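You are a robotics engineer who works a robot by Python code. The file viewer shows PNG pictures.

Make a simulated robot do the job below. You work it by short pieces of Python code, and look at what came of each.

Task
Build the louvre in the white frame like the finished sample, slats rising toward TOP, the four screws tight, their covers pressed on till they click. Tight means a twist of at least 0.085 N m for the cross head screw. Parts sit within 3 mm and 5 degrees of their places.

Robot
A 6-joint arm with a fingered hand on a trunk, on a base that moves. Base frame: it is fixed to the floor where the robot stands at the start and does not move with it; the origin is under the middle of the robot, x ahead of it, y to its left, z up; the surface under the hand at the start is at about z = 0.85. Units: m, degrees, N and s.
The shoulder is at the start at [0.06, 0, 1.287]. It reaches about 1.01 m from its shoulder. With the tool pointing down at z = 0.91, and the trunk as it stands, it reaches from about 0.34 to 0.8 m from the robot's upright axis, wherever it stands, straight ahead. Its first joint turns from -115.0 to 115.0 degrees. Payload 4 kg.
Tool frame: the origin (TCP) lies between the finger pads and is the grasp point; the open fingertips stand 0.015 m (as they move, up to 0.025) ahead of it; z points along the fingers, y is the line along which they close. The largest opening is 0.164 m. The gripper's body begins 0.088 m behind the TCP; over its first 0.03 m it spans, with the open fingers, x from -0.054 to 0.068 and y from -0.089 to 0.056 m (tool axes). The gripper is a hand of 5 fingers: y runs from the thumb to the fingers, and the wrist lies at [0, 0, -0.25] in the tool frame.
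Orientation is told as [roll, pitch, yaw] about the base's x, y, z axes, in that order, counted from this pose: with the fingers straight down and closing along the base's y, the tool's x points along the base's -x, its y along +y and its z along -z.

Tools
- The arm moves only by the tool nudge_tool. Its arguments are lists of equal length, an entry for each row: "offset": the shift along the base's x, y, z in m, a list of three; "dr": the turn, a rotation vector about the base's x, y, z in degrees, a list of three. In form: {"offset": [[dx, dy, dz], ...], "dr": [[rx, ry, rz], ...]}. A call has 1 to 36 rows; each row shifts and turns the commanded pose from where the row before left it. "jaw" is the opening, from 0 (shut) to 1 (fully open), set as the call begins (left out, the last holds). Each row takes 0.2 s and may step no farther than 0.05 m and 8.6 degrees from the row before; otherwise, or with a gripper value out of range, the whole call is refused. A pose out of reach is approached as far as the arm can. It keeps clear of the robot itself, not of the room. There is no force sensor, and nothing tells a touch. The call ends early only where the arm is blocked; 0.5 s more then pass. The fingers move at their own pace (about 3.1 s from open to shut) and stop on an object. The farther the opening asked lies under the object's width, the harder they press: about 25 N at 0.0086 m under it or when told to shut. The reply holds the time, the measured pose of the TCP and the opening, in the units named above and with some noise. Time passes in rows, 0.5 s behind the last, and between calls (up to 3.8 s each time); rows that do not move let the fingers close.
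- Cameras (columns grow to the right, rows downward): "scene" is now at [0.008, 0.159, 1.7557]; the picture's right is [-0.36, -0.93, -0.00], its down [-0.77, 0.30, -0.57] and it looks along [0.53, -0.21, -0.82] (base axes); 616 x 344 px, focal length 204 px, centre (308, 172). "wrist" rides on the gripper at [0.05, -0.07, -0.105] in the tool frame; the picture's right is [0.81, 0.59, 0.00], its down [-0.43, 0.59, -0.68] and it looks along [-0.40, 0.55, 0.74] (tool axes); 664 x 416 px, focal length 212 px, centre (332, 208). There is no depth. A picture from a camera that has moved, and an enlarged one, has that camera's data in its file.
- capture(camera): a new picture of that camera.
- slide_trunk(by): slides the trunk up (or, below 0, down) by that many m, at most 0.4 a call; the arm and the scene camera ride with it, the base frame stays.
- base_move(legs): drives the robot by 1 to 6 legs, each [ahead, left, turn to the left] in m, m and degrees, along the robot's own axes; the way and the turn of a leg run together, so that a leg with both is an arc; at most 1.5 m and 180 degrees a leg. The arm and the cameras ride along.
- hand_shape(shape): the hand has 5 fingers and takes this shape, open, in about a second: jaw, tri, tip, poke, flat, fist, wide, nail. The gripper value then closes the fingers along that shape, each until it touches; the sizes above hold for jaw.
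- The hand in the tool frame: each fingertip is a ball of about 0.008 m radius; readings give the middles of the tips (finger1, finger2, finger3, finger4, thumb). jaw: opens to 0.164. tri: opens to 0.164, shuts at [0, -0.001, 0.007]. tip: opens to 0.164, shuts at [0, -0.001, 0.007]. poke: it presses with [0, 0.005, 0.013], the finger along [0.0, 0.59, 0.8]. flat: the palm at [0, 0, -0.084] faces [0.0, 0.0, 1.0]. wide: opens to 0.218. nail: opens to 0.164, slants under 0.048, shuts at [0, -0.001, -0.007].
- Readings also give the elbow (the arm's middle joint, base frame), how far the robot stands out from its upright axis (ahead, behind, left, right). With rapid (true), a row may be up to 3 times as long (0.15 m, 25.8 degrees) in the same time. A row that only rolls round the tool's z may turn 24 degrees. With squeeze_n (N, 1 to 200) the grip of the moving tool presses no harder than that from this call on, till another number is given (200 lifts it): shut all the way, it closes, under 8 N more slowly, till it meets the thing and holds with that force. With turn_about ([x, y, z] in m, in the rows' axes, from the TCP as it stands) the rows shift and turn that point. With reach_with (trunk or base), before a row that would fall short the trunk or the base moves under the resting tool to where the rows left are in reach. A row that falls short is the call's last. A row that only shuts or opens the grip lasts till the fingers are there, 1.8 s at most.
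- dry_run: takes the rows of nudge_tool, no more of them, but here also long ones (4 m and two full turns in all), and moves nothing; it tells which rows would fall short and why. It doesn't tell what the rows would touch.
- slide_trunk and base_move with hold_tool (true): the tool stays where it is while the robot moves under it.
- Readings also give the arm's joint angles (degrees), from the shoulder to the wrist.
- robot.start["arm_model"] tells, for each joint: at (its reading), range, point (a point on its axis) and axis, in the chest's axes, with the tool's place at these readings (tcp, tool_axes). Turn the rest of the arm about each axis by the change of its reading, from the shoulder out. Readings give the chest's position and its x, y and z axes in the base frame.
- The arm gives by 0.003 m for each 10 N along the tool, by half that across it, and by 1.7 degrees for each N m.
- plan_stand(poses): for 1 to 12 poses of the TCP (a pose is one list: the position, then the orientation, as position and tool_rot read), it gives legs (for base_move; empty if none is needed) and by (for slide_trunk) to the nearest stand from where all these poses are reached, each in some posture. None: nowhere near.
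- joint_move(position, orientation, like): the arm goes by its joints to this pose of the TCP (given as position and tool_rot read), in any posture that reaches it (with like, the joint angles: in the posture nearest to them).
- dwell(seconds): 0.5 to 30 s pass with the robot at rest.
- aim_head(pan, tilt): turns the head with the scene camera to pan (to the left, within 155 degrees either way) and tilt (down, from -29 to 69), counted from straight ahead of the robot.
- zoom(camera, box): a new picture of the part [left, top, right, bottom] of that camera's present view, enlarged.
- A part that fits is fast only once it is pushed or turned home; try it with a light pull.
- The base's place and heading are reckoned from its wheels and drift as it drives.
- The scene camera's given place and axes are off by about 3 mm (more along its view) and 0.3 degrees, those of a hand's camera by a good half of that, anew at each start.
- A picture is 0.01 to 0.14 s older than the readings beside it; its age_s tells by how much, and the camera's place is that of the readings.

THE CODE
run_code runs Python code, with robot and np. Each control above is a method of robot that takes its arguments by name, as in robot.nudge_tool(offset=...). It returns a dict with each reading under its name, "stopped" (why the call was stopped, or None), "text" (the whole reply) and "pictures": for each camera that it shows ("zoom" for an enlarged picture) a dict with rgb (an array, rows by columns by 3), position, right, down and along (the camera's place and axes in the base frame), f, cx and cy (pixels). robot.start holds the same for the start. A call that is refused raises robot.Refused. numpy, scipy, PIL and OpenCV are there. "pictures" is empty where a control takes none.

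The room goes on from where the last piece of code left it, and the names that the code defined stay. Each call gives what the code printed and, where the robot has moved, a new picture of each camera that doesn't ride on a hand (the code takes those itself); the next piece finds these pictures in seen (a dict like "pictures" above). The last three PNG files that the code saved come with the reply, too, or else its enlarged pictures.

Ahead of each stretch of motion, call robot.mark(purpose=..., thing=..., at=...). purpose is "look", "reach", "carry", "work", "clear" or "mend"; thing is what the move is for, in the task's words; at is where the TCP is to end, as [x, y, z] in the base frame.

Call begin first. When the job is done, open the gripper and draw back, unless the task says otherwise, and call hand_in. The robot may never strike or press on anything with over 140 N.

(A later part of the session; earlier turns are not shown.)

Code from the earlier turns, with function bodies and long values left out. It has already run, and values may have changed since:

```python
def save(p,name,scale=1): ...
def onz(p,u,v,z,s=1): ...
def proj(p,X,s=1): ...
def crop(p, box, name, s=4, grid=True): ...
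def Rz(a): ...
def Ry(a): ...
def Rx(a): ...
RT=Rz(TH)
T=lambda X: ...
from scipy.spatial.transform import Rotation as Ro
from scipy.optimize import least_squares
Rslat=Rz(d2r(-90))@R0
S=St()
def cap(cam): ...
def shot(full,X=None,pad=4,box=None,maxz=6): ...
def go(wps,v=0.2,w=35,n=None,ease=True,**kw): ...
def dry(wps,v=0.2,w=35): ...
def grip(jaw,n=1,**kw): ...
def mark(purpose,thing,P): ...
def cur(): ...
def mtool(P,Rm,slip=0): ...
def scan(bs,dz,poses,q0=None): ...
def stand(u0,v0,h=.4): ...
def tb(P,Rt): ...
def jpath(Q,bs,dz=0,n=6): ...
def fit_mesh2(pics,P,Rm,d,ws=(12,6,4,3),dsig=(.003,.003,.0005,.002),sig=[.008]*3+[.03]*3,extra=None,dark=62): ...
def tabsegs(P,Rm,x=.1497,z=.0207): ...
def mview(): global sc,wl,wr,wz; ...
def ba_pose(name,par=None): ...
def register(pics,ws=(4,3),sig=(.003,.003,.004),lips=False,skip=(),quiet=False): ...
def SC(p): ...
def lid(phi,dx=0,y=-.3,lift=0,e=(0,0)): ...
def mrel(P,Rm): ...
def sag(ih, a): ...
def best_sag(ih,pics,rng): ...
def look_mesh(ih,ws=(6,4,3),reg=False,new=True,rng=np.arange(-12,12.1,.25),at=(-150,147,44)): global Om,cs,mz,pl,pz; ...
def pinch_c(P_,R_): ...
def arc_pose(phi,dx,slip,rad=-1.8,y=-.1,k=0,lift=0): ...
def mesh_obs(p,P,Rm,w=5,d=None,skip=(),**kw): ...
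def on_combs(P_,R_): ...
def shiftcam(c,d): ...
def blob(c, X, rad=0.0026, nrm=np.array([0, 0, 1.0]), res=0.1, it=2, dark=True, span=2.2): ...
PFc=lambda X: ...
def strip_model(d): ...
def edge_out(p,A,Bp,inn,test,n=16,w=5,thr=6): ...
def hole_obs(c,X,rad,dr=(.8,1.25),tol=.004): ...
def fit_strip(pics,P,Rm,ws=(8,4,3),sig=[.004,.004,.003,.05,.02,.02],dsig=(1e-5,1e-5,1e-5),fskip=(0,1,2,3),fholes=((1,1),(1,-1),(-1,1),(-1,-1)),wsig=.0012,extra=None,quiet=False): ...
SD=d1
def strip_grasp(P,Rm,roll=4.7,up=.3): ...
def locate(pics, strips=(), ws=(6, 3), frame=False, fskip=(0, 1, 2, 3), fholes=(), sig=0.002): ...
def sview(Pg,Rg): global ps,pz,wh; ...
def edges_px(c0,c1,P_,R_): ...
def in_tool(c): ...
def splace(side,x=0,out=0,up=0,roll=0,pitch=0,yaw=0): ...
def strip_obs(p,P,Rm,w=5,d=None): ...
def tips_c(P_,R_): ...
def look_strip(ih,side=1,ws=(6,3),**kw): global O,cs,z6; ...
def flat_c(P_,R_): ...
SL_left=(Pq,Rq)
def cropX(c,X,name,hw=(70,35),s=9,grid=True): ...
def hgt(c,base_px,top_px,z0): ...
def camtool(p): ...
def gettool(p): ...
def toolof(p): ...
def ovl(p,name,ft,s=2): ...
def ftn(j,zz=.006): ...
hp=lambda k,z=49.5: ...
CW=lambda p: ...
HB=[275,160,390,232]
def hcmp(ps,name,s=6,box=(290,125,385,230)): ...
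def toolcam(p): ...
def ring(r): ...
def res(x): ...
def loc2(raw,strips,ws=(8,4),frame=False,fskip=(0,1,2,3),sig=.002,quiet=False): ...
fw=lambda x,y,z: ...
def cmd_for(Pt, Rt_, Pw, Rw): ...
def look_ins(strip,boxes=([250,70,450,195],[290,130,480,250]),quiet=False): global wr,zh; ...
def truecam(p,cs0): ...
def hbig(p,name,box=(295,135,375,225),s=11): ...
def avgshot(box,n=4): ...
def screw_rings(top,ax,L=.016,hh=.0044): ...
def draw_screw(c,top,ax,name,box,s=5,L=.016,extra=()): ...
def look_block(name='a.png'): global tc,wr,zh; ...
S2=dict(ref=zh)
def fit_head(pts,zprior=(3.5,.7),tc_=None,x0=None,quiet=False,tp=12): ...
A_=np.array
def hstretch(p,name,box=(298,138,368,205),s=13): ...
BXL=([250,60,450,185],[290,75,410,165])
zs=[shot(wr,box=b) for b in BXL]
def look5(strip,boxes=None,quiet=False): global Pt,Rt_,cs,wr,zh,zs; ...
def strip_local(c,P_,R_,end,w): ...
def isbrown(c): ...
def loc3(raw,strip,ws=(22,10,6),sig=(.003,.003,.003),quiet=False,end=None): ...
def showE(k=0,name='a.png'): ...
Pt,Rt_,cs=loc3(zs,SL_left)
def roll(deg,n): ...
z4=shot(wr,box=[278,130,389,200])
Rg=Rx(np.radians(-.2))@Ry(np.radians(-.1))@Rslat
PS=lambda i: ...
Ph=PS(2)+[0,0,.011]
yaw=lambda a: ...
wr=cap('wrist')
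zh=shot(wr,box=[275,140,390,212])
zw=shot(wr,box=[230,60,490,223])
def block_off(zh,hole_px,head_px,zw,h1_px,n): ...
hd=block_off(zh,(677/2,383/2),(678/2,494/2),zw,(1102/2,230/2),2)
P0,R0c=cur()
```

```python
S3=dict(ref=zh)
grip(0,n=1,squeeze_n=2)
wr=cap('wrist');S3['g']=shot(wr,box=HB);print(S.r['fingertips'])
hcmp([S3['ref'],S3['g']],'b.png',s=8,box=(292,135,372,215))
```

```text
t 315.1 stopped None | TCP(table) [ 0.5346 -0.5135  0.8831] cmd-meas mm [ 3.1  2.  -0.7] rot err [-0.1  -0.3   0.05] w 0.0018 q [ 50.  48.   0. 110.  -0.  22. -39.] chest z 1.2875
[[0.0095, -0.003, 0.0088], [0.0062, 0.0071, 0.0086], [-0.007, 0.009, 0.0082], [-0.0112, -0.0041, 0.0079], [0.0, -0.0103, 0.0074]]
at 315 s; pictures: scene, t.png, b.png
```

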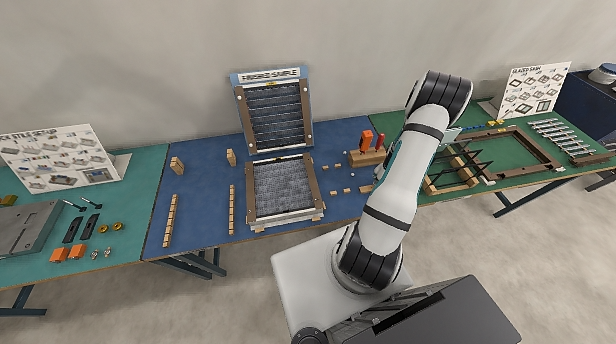

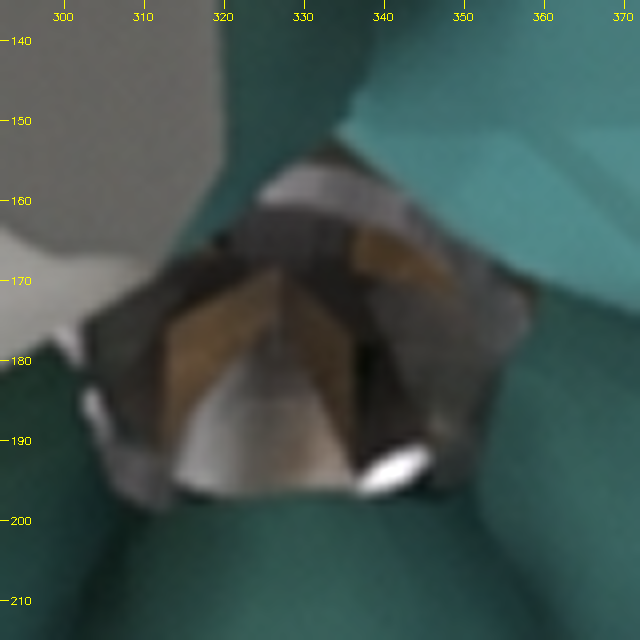

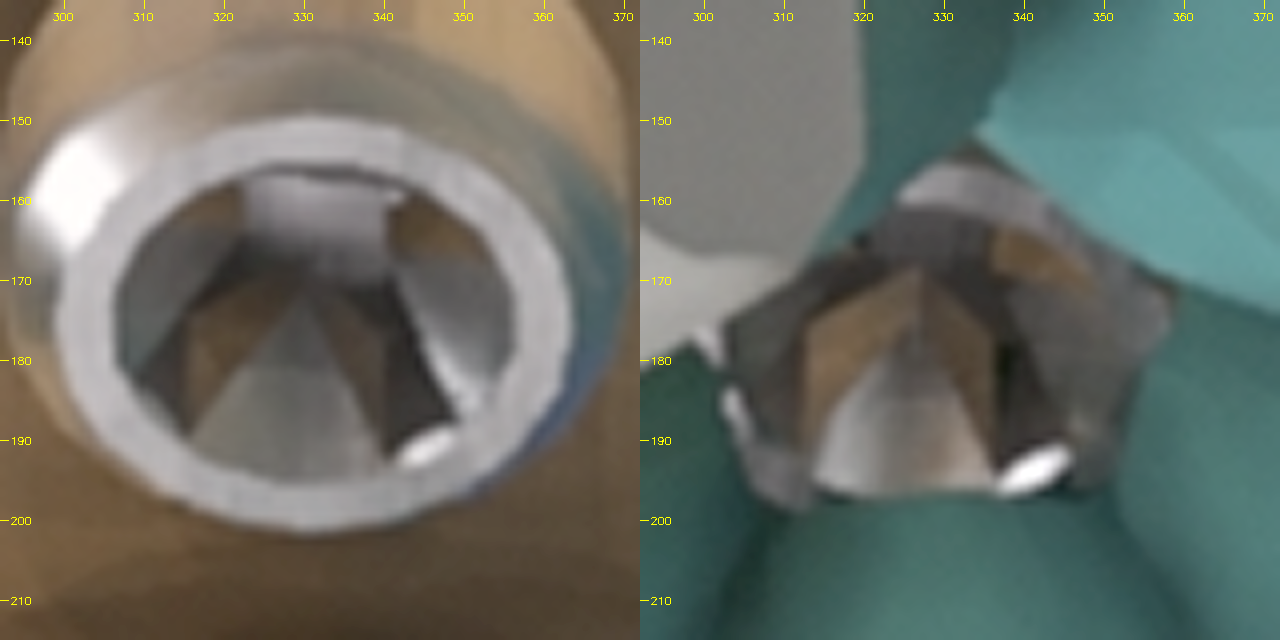

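```python
mark('carry','third screw',T(hp('FL'))+[0,0,.018])
P0,R0c=cur();H=T(hp('FL'));Ph=H+[.003,.004,.054];Rn=yaw(160)
wps=[(P0+[0,.006,.04],yaw(2)),(np.array([.555,-.40,.955]),yaw(25)),(Ph+[-.025,-.06,.006],yaw(147)),(Ph,Rn)]
go([(P0+[0,0,.014],R0c)],n=4,ease=False,squeeze_n=1.5)
dry(wps,v=.24,w=41)
wr=cap('wrist');S3['l']=shot(wr,box=HB);print(S.r['fingertips'])
hcmp([S3['g'],S3['l']],'b.png',s=8,box=(292,135,372,215))
```

```text
t 316.6 stopped None | TCP(table) [ 0.534  -0.5133  0.898 ] cmd-meas mm [ 3.6  1.7 -1.6] rot err [-0.1  -0.3   0.05] w 0.002 q [ 49.  46.   0. 110.  -1.  23. -39.] chest z 1.2875
24 every row is in reach
fingertips at the last pose, as now bent (base frame): [[0.757, -0.009, 0.946], [0.748, -0.001, 0.946], [0.754, 0.011, 0.945], [0.767, 0.008, 0.946], [0.768, -0.005, 0.946]]
[[0.0092, -0.0025, 0.007], [0.0059, 0.0082, 0.0071], [-0.007, 0.009, 0.0082], [-0.011, -0.0041, 0.0063], [0.0001, -0.0107, 0.0075]]
at 317 s; pictures: scene, t.png, b.png
```

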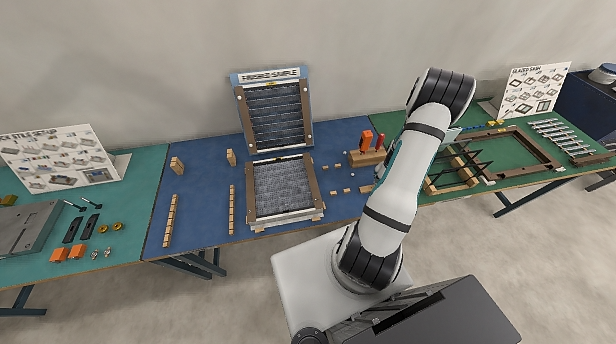

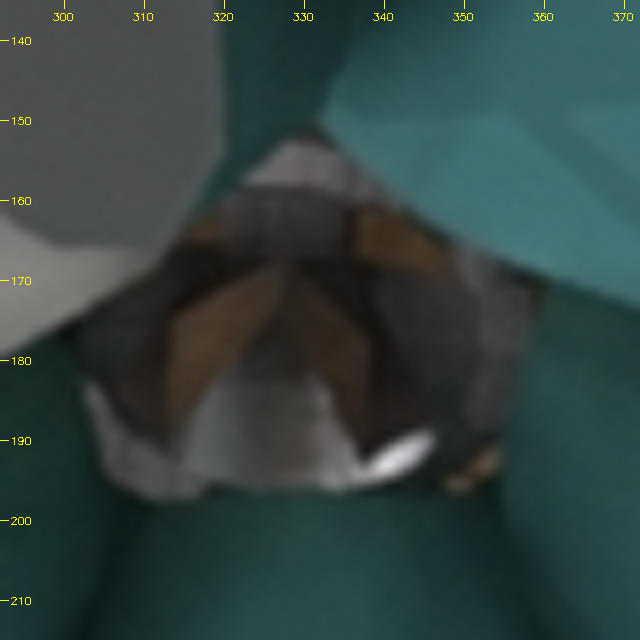

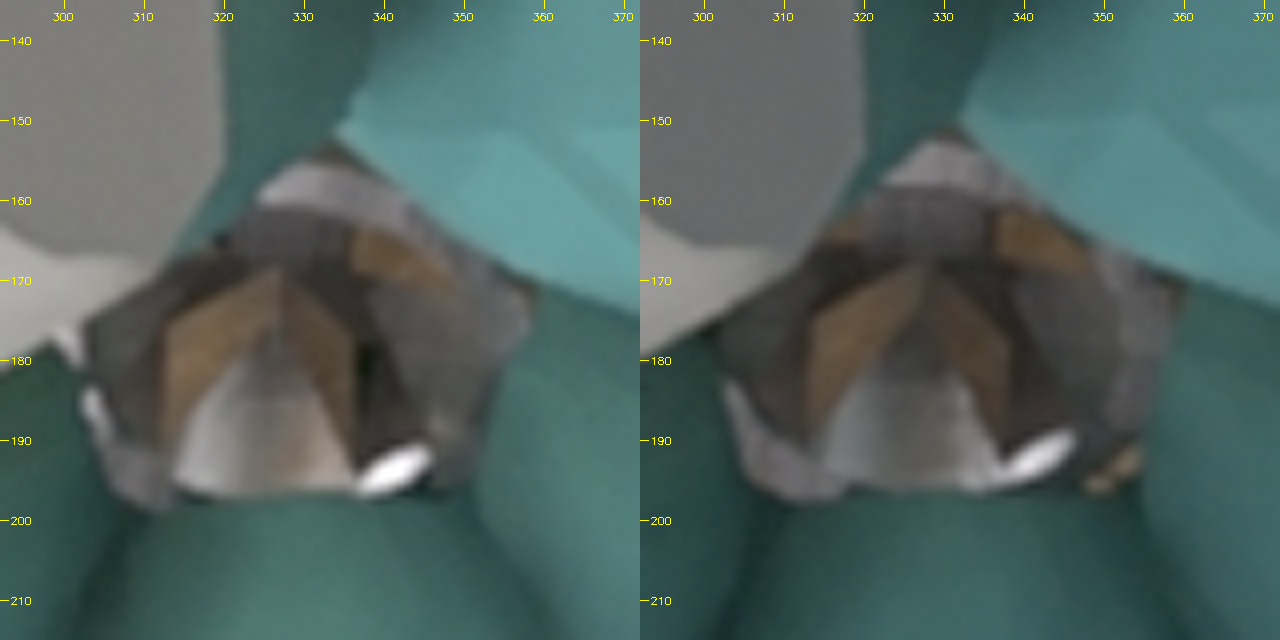

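```python
go(wps,v=.24,w=41)
tipT=np.array([0,0,.025]);look5(SL_left);S3['h']=zh;hcmp([S3['l'],zh],'b.png',s=8,box=(292,135,372,215));showE()
z4=shot(wr,box=[278,120,389,190]);c4=truecam(z4,cs[0]);q=proj(c4,hp('FL'));print(q)
hstretch(z4,'c.png',box=(int(q[0])-35,int(q[1])-32,int(q[0])+35,int(q[1])+32),s=12)
```

```text
t 322.3 stopped None | TCP(table) [0.7468 0.1244 0.9544] cmd-meas mm [ 5.3  2.6 -0.7] rot err [ 0.44  0.05 -0.25] w 0.0021 q [ -20.   61.    0.   68.   -0.   52. -130.] chest z 1.2861
  n [[15, 29, 14], [11, 34, 5]] res [[0.0, -0.1, 0.0], [-0.1, 0.1, -5.0]]
  TCP frame [117.56 156.24 106.13] true-pic [ 0.2 -3.1  3.8] true-cmd [-4.7 -6.   2.6] sd [0.34 0.39 0.28] rot-cmd [-0.36  0.09  0.2 ]
  tip [117.53 156.08  81.13]
[307.0347 194.5259]
at 322 s; pictures: scene, a.png, t.png, c.png
```

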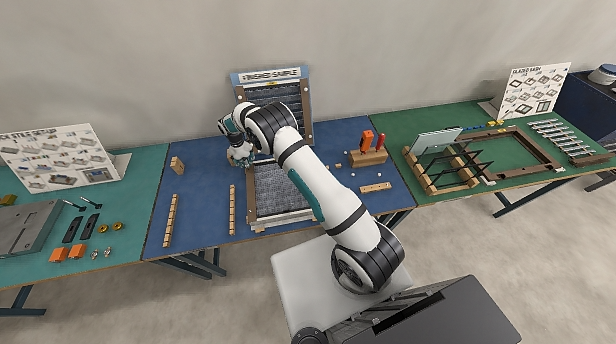

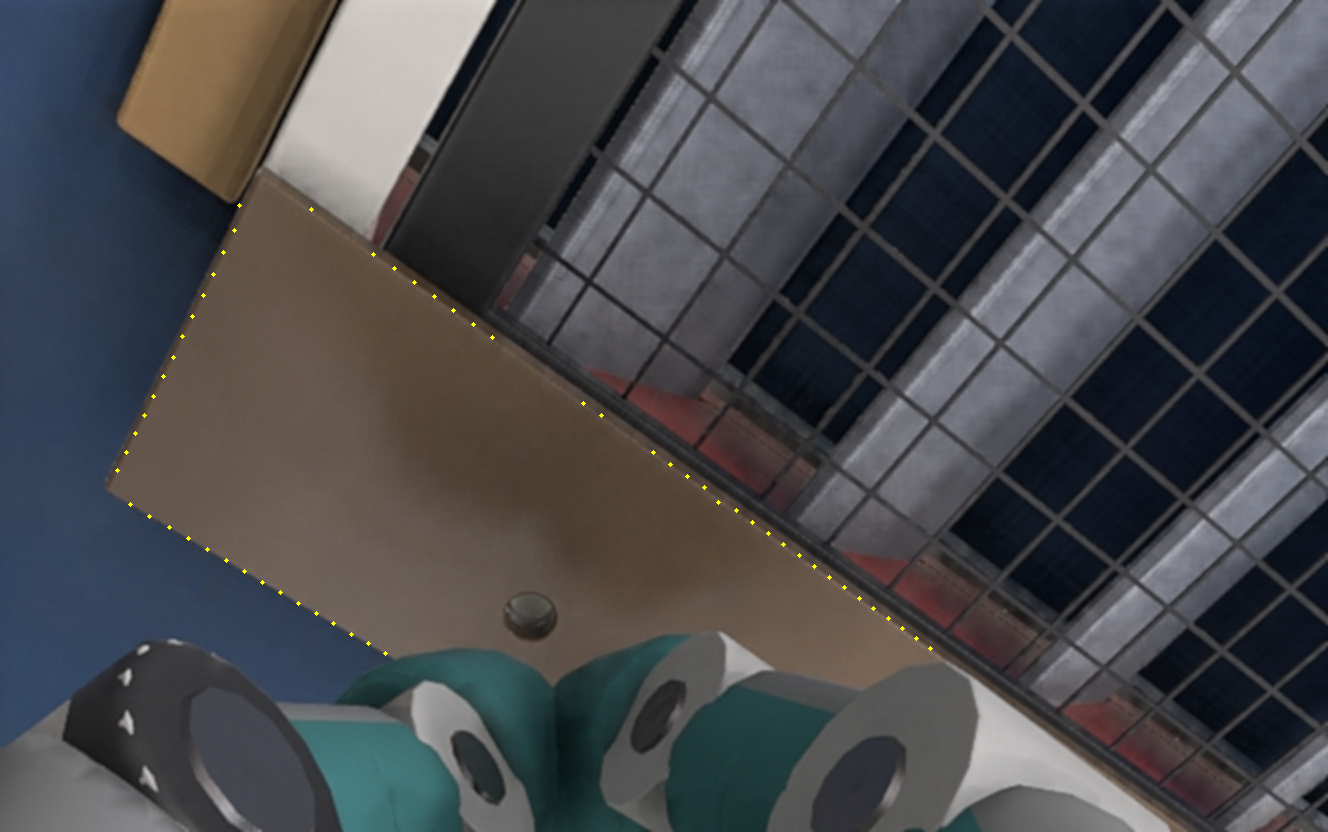

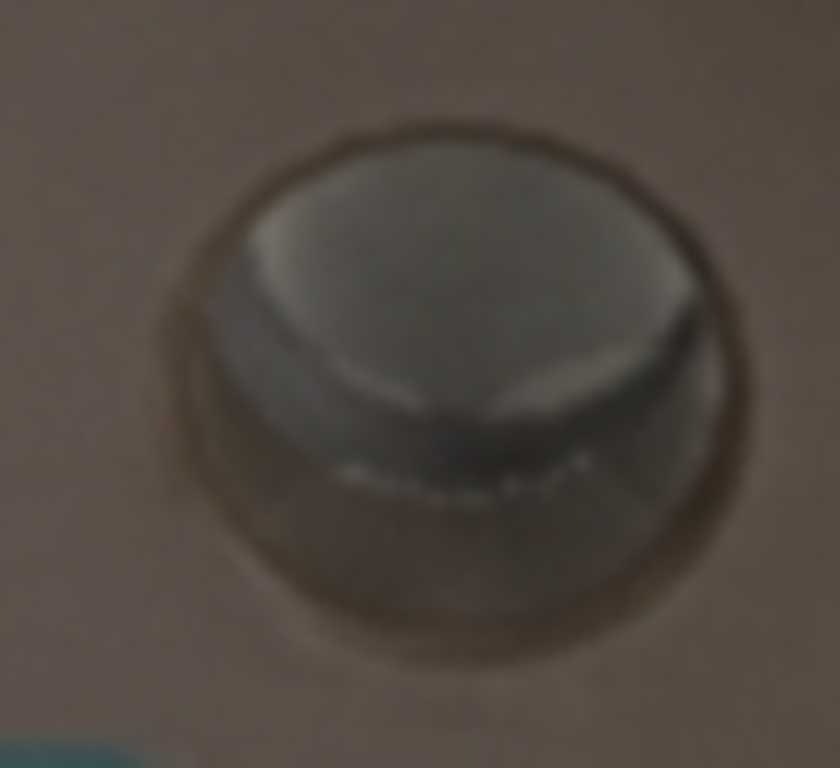

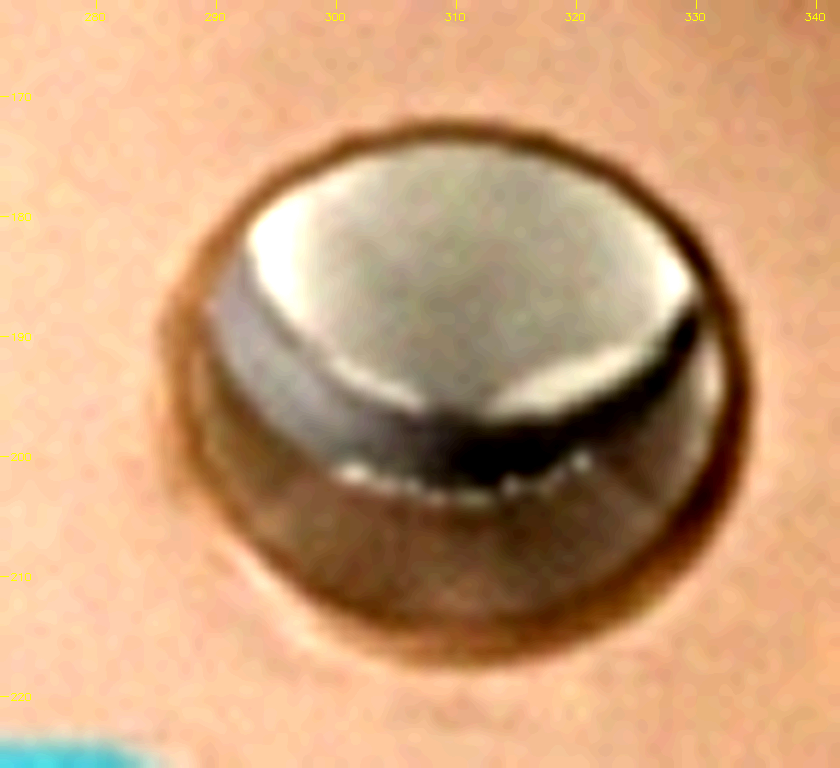

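```python
def strip_local(c,P_,R_,end,w):
    L,W=SD[0]/2,SD[1]/2;x0,x1=sorted((end*(L-.003),end*(L-.10)));out=[]
    cl=R_.T@(c['position']-P_)
    for j,a,b,inn,n in((0,[x0,-W,0],[x1,-W,0],[0,1,0],40),(2,[x0,W,0],[x1,W,0],[0,-1,0],40),(1,[end*L,-W+.003,0],[end*L,W-.003,0],[-end,0,0],14)):
        a,b,inn=np.array(a,float),np.array(b,float),np.array(inn,float)
        dz=np.array([0,0,-.003 if j==1 else S.idz]) if (cl-a)@inn<0 else np.zeros(3)
        q=edge_out(c,P_+R_@a,P_+R_@b,R_@inn,isbrown,n=n,w=w)
        if len(q)>=3: out.append((P_+R_@(a+dz),P_+R_@(b+dz),q))
    return out
S.idz=0.;Pt,Rt_,cs=loc3(zs,SL_left);c4=truecam(z4,cs[0])
Xa=onz(c4,310.2,194.7,hp('FL')[2]);Xb=onz(c4,311.3,180,hp('FL',46.2)[2]);print(PFc(Xa),PFc(Xb))
hstretch(zh,'b.png',box=(295,143,365,205));hstretch(S3['ref'],'c.png',box=(295,143,365,205))
```

```text
n [[15, 37, 14], [11, 38, 6]] res [[0.0, -0.2, 0.1], [-0.0, 0.0, -4.8]]
  TCP frame [117.62 158.05 102.69] true-pic [ 0.2 -1.3  0.4] true-cmd [-4.7 -4.2 -0.8] sd [0.34 0.39 0.29] rot-cmd [-0.36  0.09  0.21]
[119.98 158.33  49.5 ] [120.14 157.83  46.2 ]
at 322 s; pictures: b.png, t.png, c.png
```

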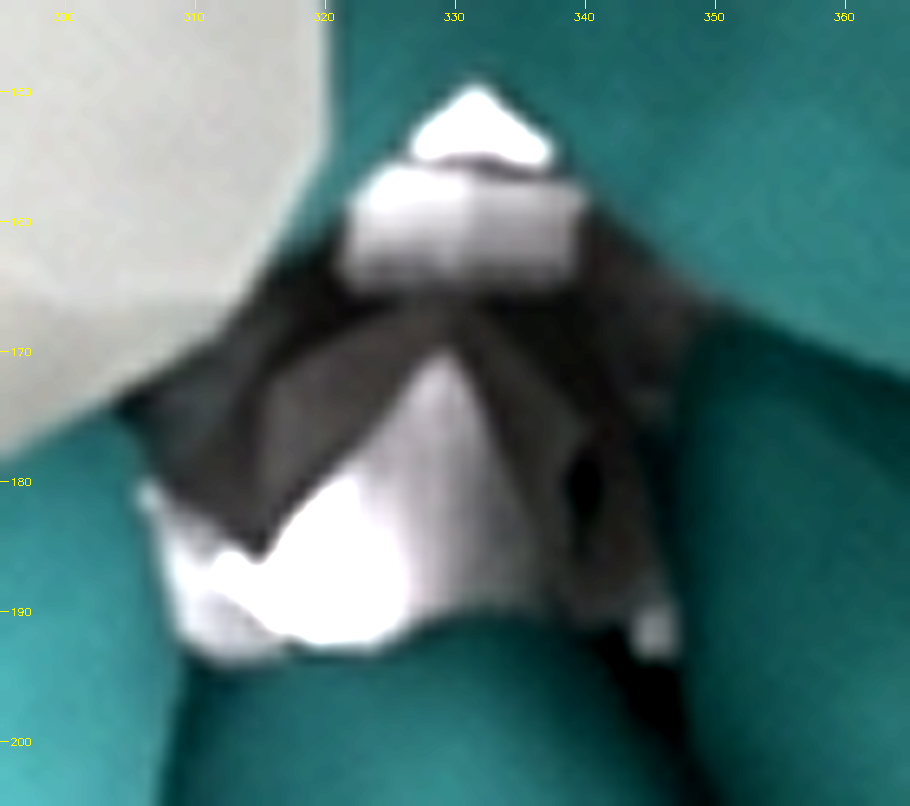

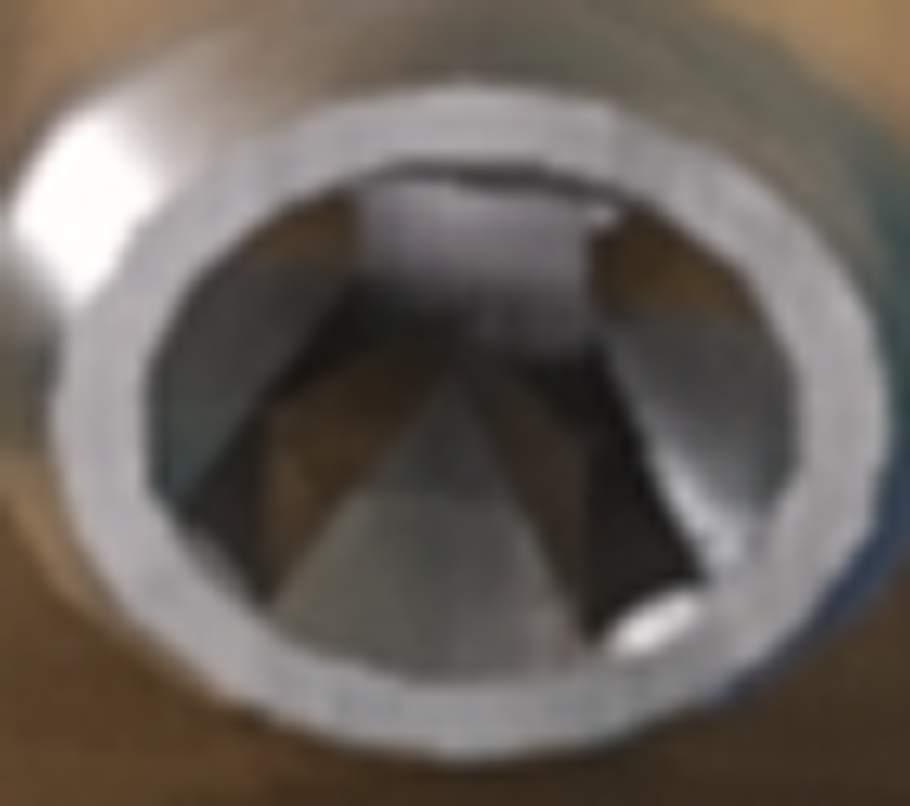

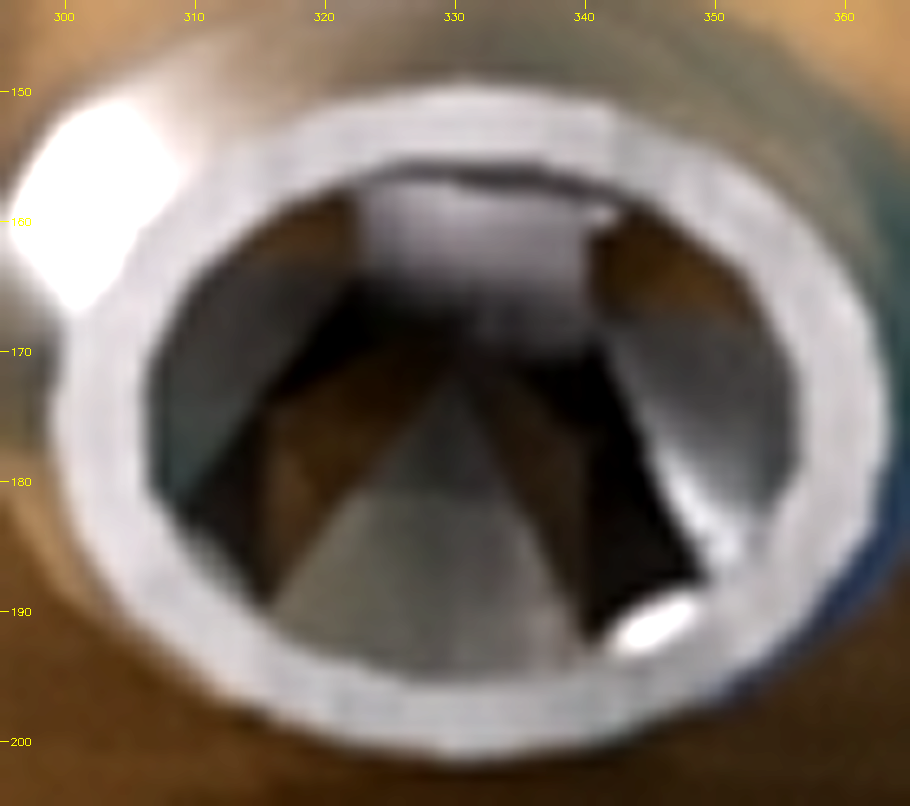

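```python
TG=(120.05,158.05);tipT=np.array([.00045,-.0013,.0248]);Rw=RT@Rn
pc,rc=cmd_for(Pt,Rt_,fw(*TG,52)-Rw@tipT,Rw)
go([(np.r_[pc[:2],pc[2]+.008],rc),(pc,rc)],v=.035)
look5(SL_left);S3['i1']=zh;hcmp([S3['h'],zh],'b.png',s=8,box=(292,135,372,215));showE()
```

```text
t 324.0 stopped None | TCP(table) [0.7493 0.1243 0.9284] cmd-meas mm [ 4.2  3.6 -0.6] rot err [ 0.4   0.01 -0.36] w 0.0021 q [ -20.   64.    0.   66.    0.   50. -130.] chest z 1.2861
  n [[6, 29, 14], [3, 30, 3]] res [[-0.7, 0.2, 3.7], [-2.9, -0.0, 0.1]]
  TCP frame [118.98 159.06  78.98] true-pic [-1.  -2.   2.1] true-cmd [-4.7 -4.   1.4] sd [0.3  0.44 0.57] rot-cmd [-0.27  0.08  0.32]
  tip [120.05 158.24  54.18]
at 324 s; pictures: scene, t.png, b.png, a.png
```

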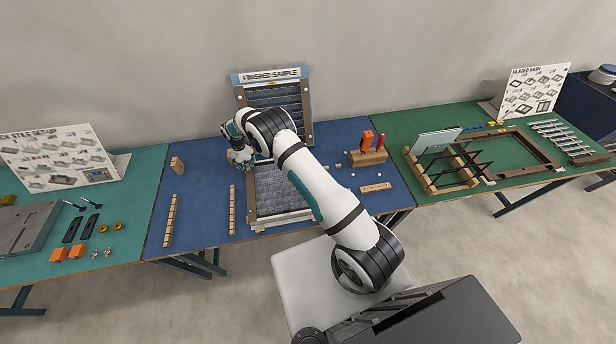

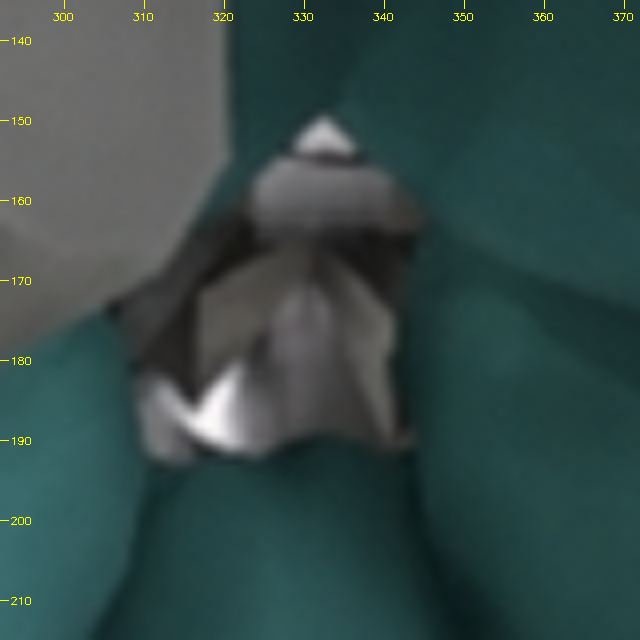

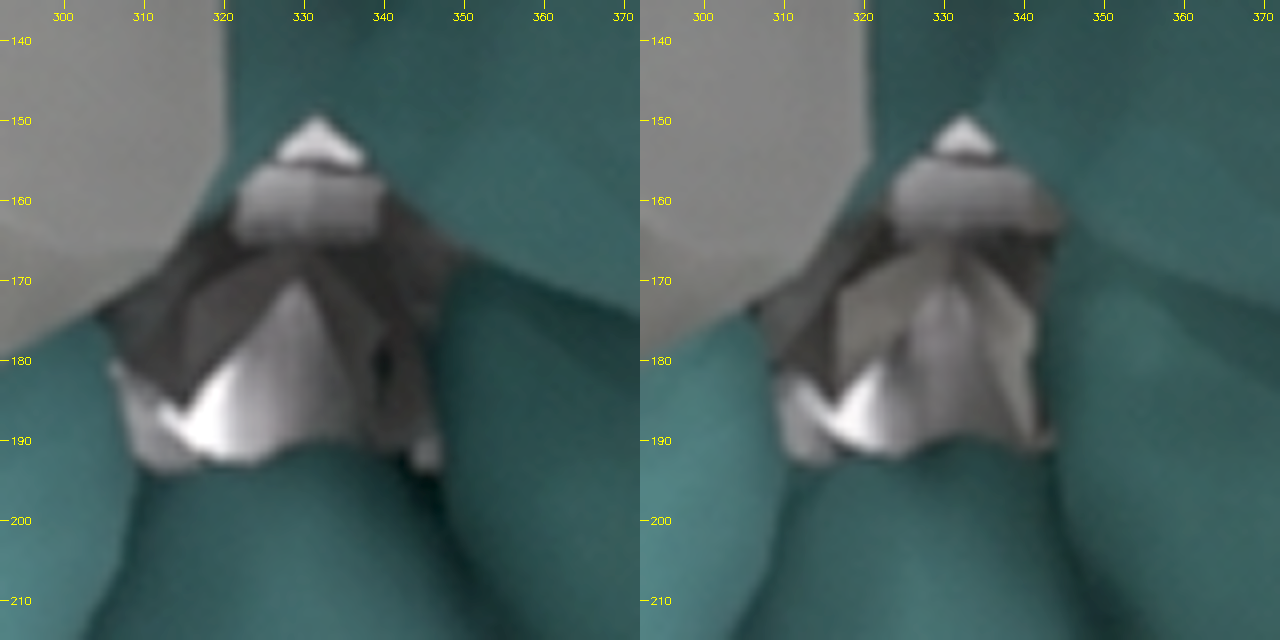

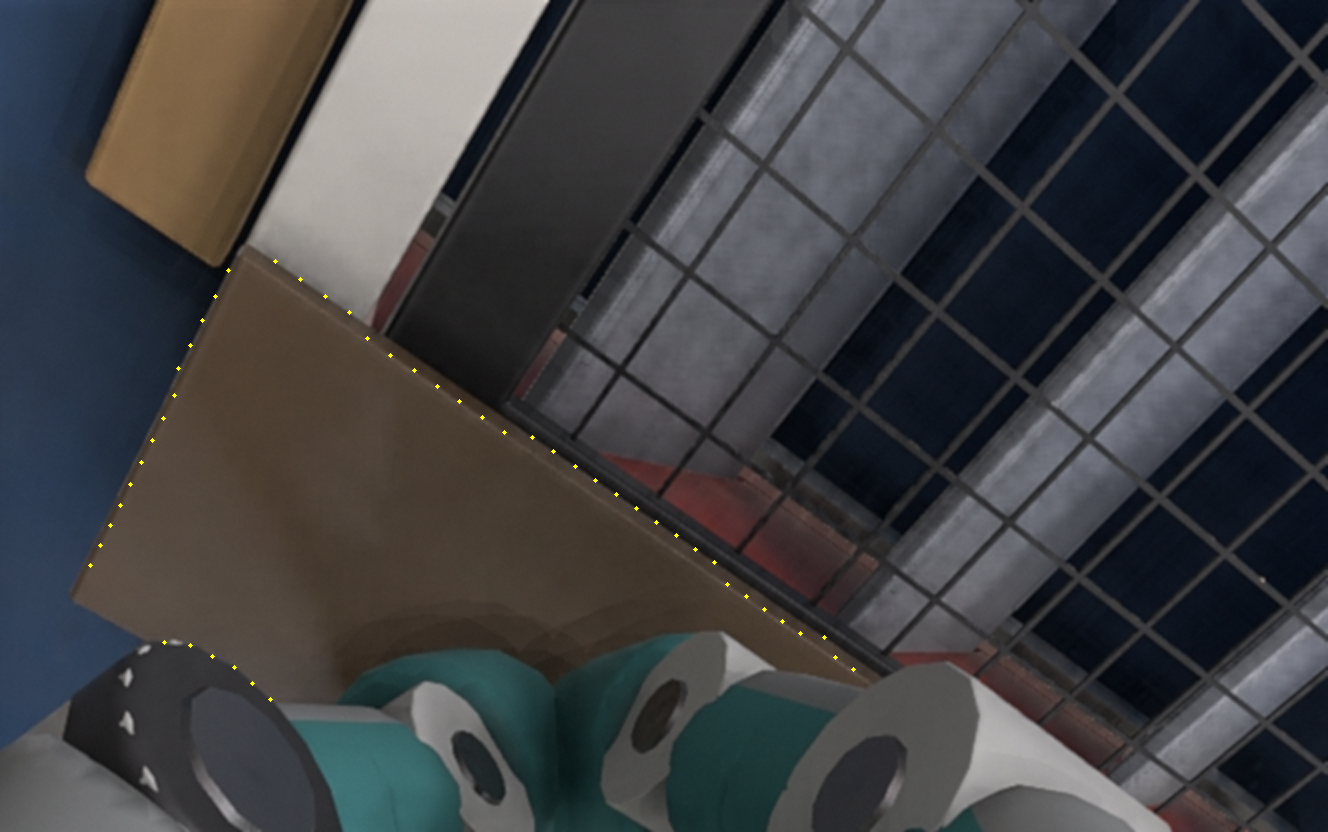

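```python
def reloc(raw,obs,sig=.003):
    c=CW(raw);P_,R_=toolof(raw)
    o=least_squares(lambda x:np.r_[np.concatenate([(proj(c,X-x*.001)-q)/.5 for q,X in obs]),x/sig/1000],np.zeros(3));Pt=P_+o.x*.001
    print('  TCP frame',PFc(Pt),'true-pic',T(o.x).round(1),'true-cmd',(T(Pt-S.cP)*1000).round(1),'res',o.fun[:-3].round(1));return Pt,R_
chv=truecam(zs[0],c4)   # same zoom box, true pose of the hover picture
KC=[onz(chv,261/2,166/2,fw(0,0,46.5)[2]),onz(chv,106/2,487/2,fw(0,0,49.2)[2])];print([PFc(k) for k in KC])
Pt,Rt_=reloc(zs[0],[((243/2,245/2),KC[0]),((72/2,598/2),KC[1])]);tipT=np.array([.0006,-.0012,.025]);print(PFc(Pt+Rt_@tipT))
```

```text
[array([169.74, 133.7 ,  46.5 ]), array([169.47, 172.57,  49.2 ])]
  TCP frame [119.69 158.73  76.31] true-pic [-0.3 -2.3 -0.6] true-cmd [-4.  -4.4 -1.3] res [ 0.7  0.3 -0.8 -0.4]
[120.62 157.8   51.31]
at 324 s; pictures: none, as the robot has not moved
```

```python
p1,_=cmd_for(Pt,Rt_,fw(*TG,48.2)-Rt_@tipT,Rt_);p2,_=cmd_for(Pt,Rt_,fw(TG[0]-.3,TG[1]+.3,70.0),Rt_);P0,R0c=cur()
go([(p1,R0c),(p2,R0c)],n=6)
wr=cap('wrist');zh=shot(wr,box=HB);zs=[shot(wr,box=BXL[0])];S3['i2']=zh;hcmp([S3['i1'],zh],'b.png',s=8,box=(292,135,372,215));save(zs[0],'a.png',2);print(S.r['fingertips'])
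```

```text
t 325.6 stopped None | TCP(table) [0.7489 0.1251 0.9217] cmd-meas mm [ 4.6  2.5 -0.2] rot err [ 0.4   0.01 -0.36] w 0.0022 q [ -20.   64.    0.   66.    0.   50. -131.] chest z 1.2862
[[0.0092, -0.0025, 0.007], [0.0048, 0.0067, 0.007], [-0.0063, 0.0078, 0.0074], [-0.0111, -0.003, 0.0069], [0.0001, -0.0107, 0.0075]]
at 326 s; pictures: scene, t.png, b.png, a.png
```

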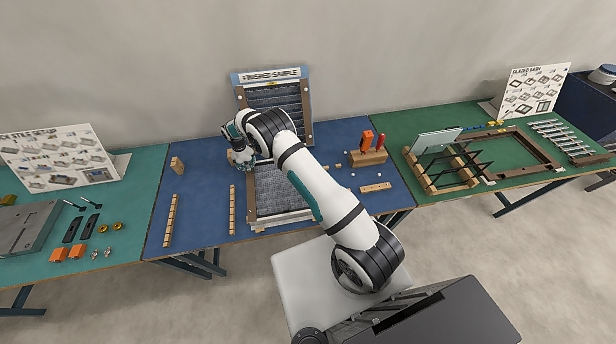

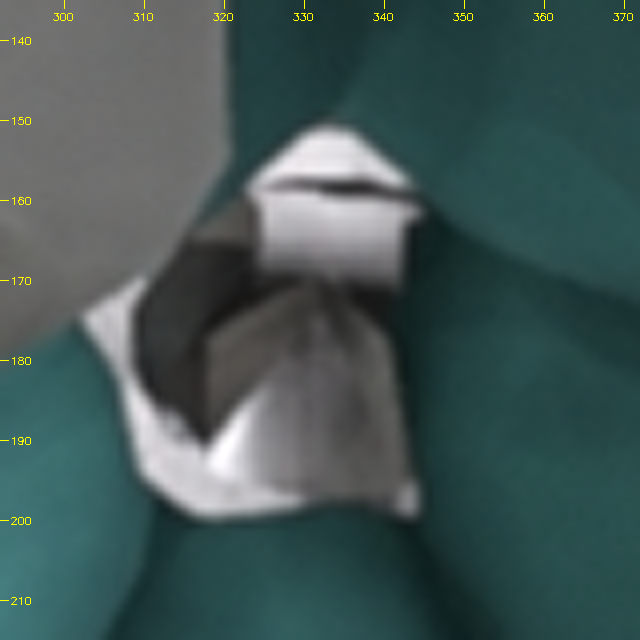

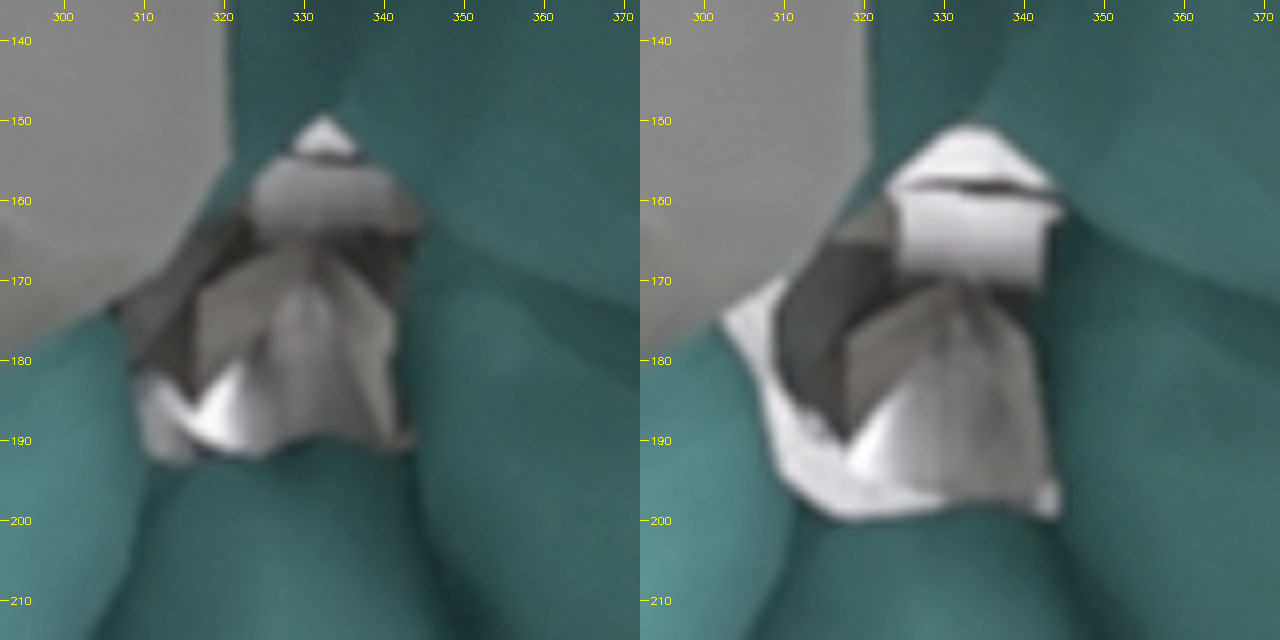

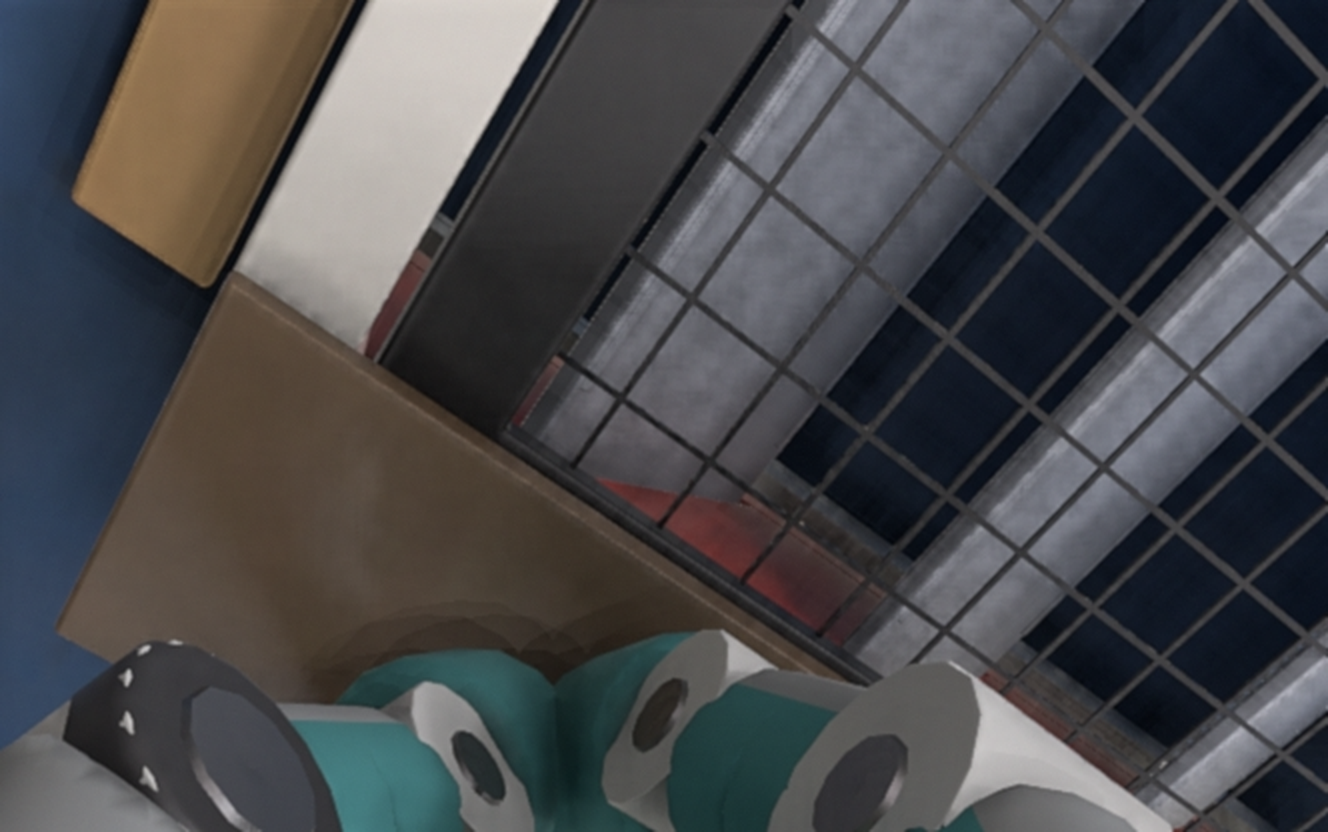

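```python
Pt,Rt_=reloc(zs[0],[((234/2,270/2),KC[0]),((57/2,632/2),KC[1])])
p2,_=cmd_for(Pt,Rt_,fw(TG[0]-.2,TG[1]+.2,66.5),Rt_);P0,R0c=cur();print((p2-P0)*1000)
mark('work','third screw',T(fw(*TG,66)))
go([(p2,R0c)],n=3,ease=False)
wr=cap('wrist');zh=shot(wr,box=HB);zs=[shot(wr,box=BXL[0])];S3['i3']=zh;hcmp([S3['i2'],zh],'b.png',s=8,box=(292,135,372,215));save(zs[0],'a.png',2);print(S.r['fingertips'])
```

```text
TCP frame [119.98 158.84  69.43] true-pic [ 1.1 -1.6 -1.1] true-cmd [-3.7 -3.9 -1.9] res [ 0.3  0.1 -0.3 -0.2]
[-0.1324 -0.589  -2.9348]
t 326.6 stopped None | TCP(table) [0.7491 0.126  0.9177] cmd-meas mm [4.3 0.9 0.9] rot err [ 0.49 -0.03 -0.36] w 0.0022 q [ -20.   65.    0.   66.    0.   50. -131.] chest z 1.2861
[[0.0081, -0.0034, 0.0056], [0.0056, 0.0062, 0.006], [-0.0058, 0.0071, 0.0057], [-0.0095, -0.0032, 0.0066], [0.0004, -0.0086, 0.0066]]
at 327 s; pictures: scene, t.png, b.png, a.png
```

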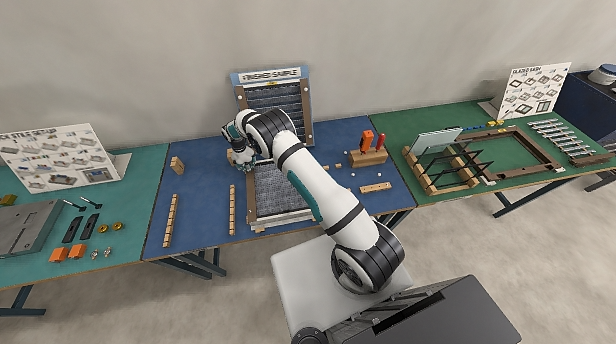

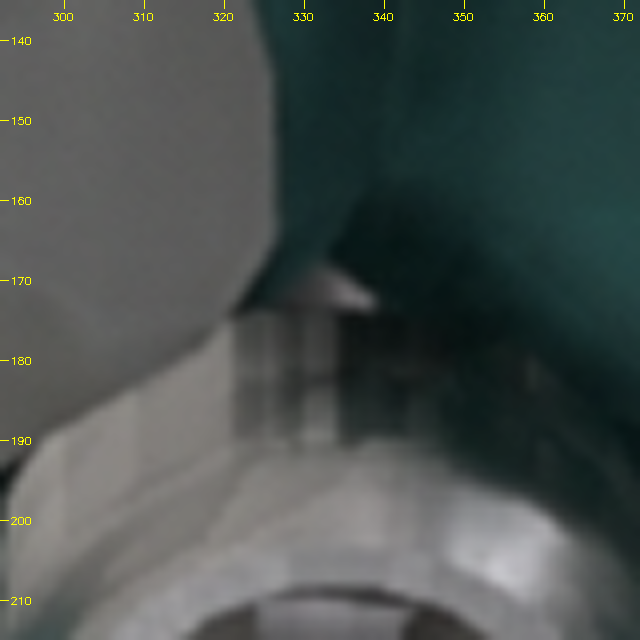

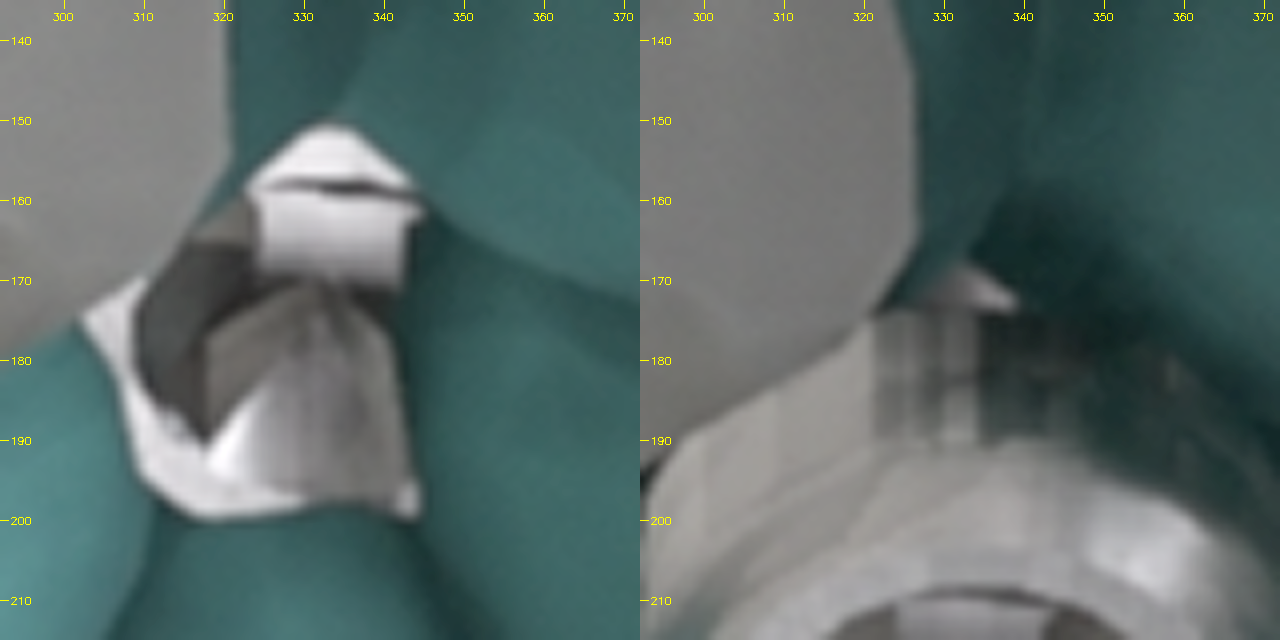

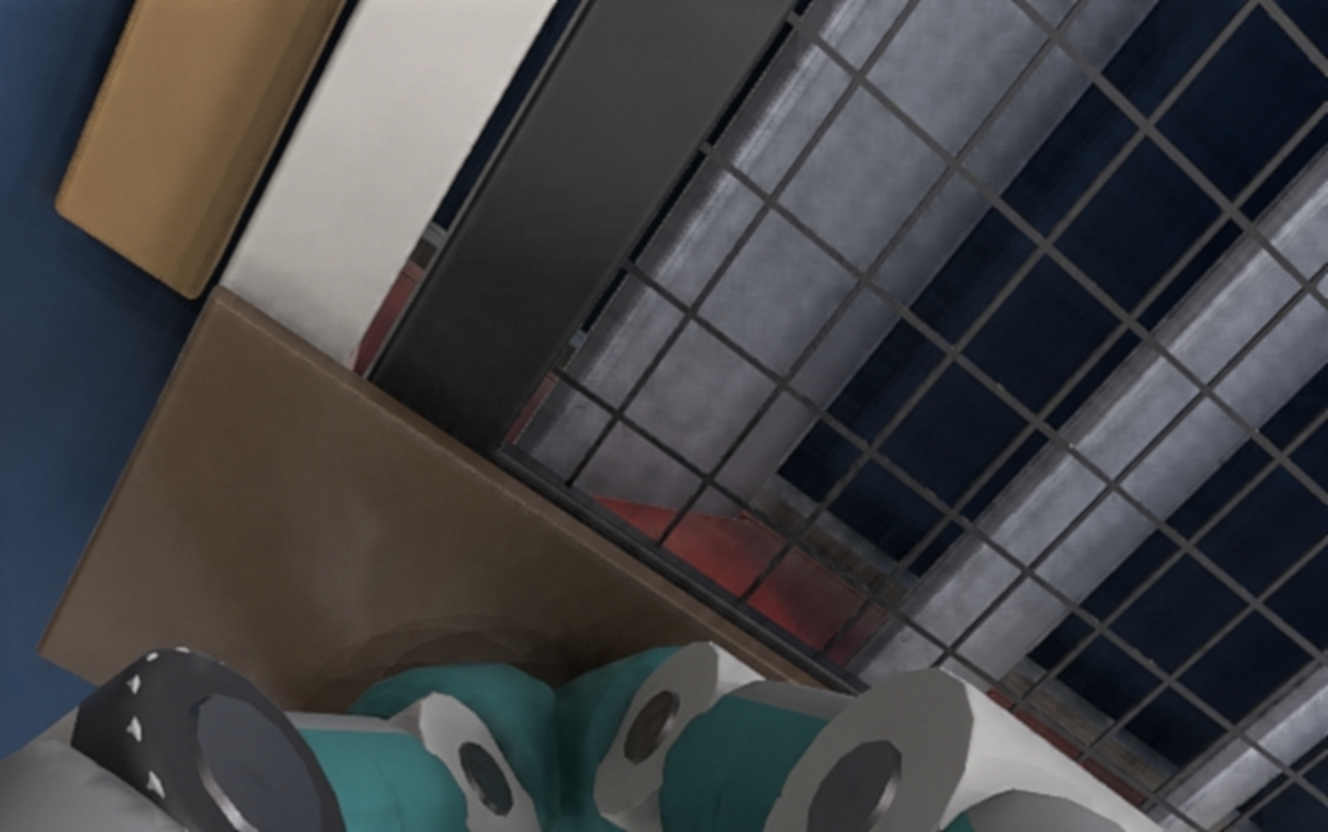

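```python
Pt,Rt_=reloc(zs[0],[((220/2,286/2),KC[0]),((39/2,653/2),KC[1])])
z5=shot(wr,box=[277,165,388,235]);crop(z5,(285,130,385,250),'a.png',8);t5=toolcam(z5)
```

```text
TCP frame [119.52 158.5   65.3 ] true-pic [ 0.5 -1.3 -1.3] true-cmd [-4.1 -3.6 -3.1] res [-0.7 -0.3  0.8  0.3]
at 327 s; pictures: a.png
```

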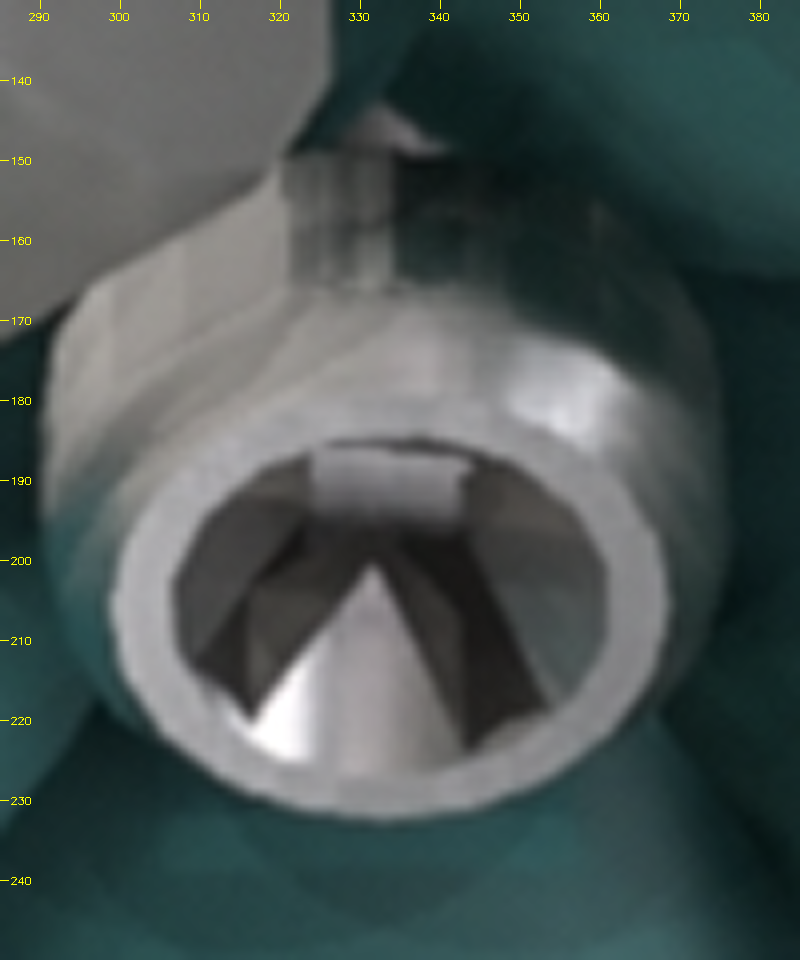

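```python
pts={'o':A_([(298.6,205.5),(368.6,205.5),(333.5,178.5),(333,232.6),(308,224),(358,224.5),(307,187),(360,187.5)]),'i':A_([(306.3,205.5),(361,205.5),(333.5,184.6),(333.5,226.8)]),'l':A_([(333,149),(322,149.5)]),'c':A_([(290,198),(376.3,198),(333,166)])}
P_,R_,tip=fit_head(pts,(-4,3),t5,x0=[0,0,-4,0,0],tp=50);print(PFc(Pt+Rt_@tip),PFc(Pt+Rt_@P_))
```

```text
top [-0.13 -0.11 -5.16] rot [-2.  -1.4] tip [-0.63  0.58 15.03] rms 1.07 sd [0.19 0.27 0.4  0.81 0.97]
[119.18 159.28  50.28] [119.67 158.59  70.46]
at 327 s; pictures: none, as the robot has not moved
```

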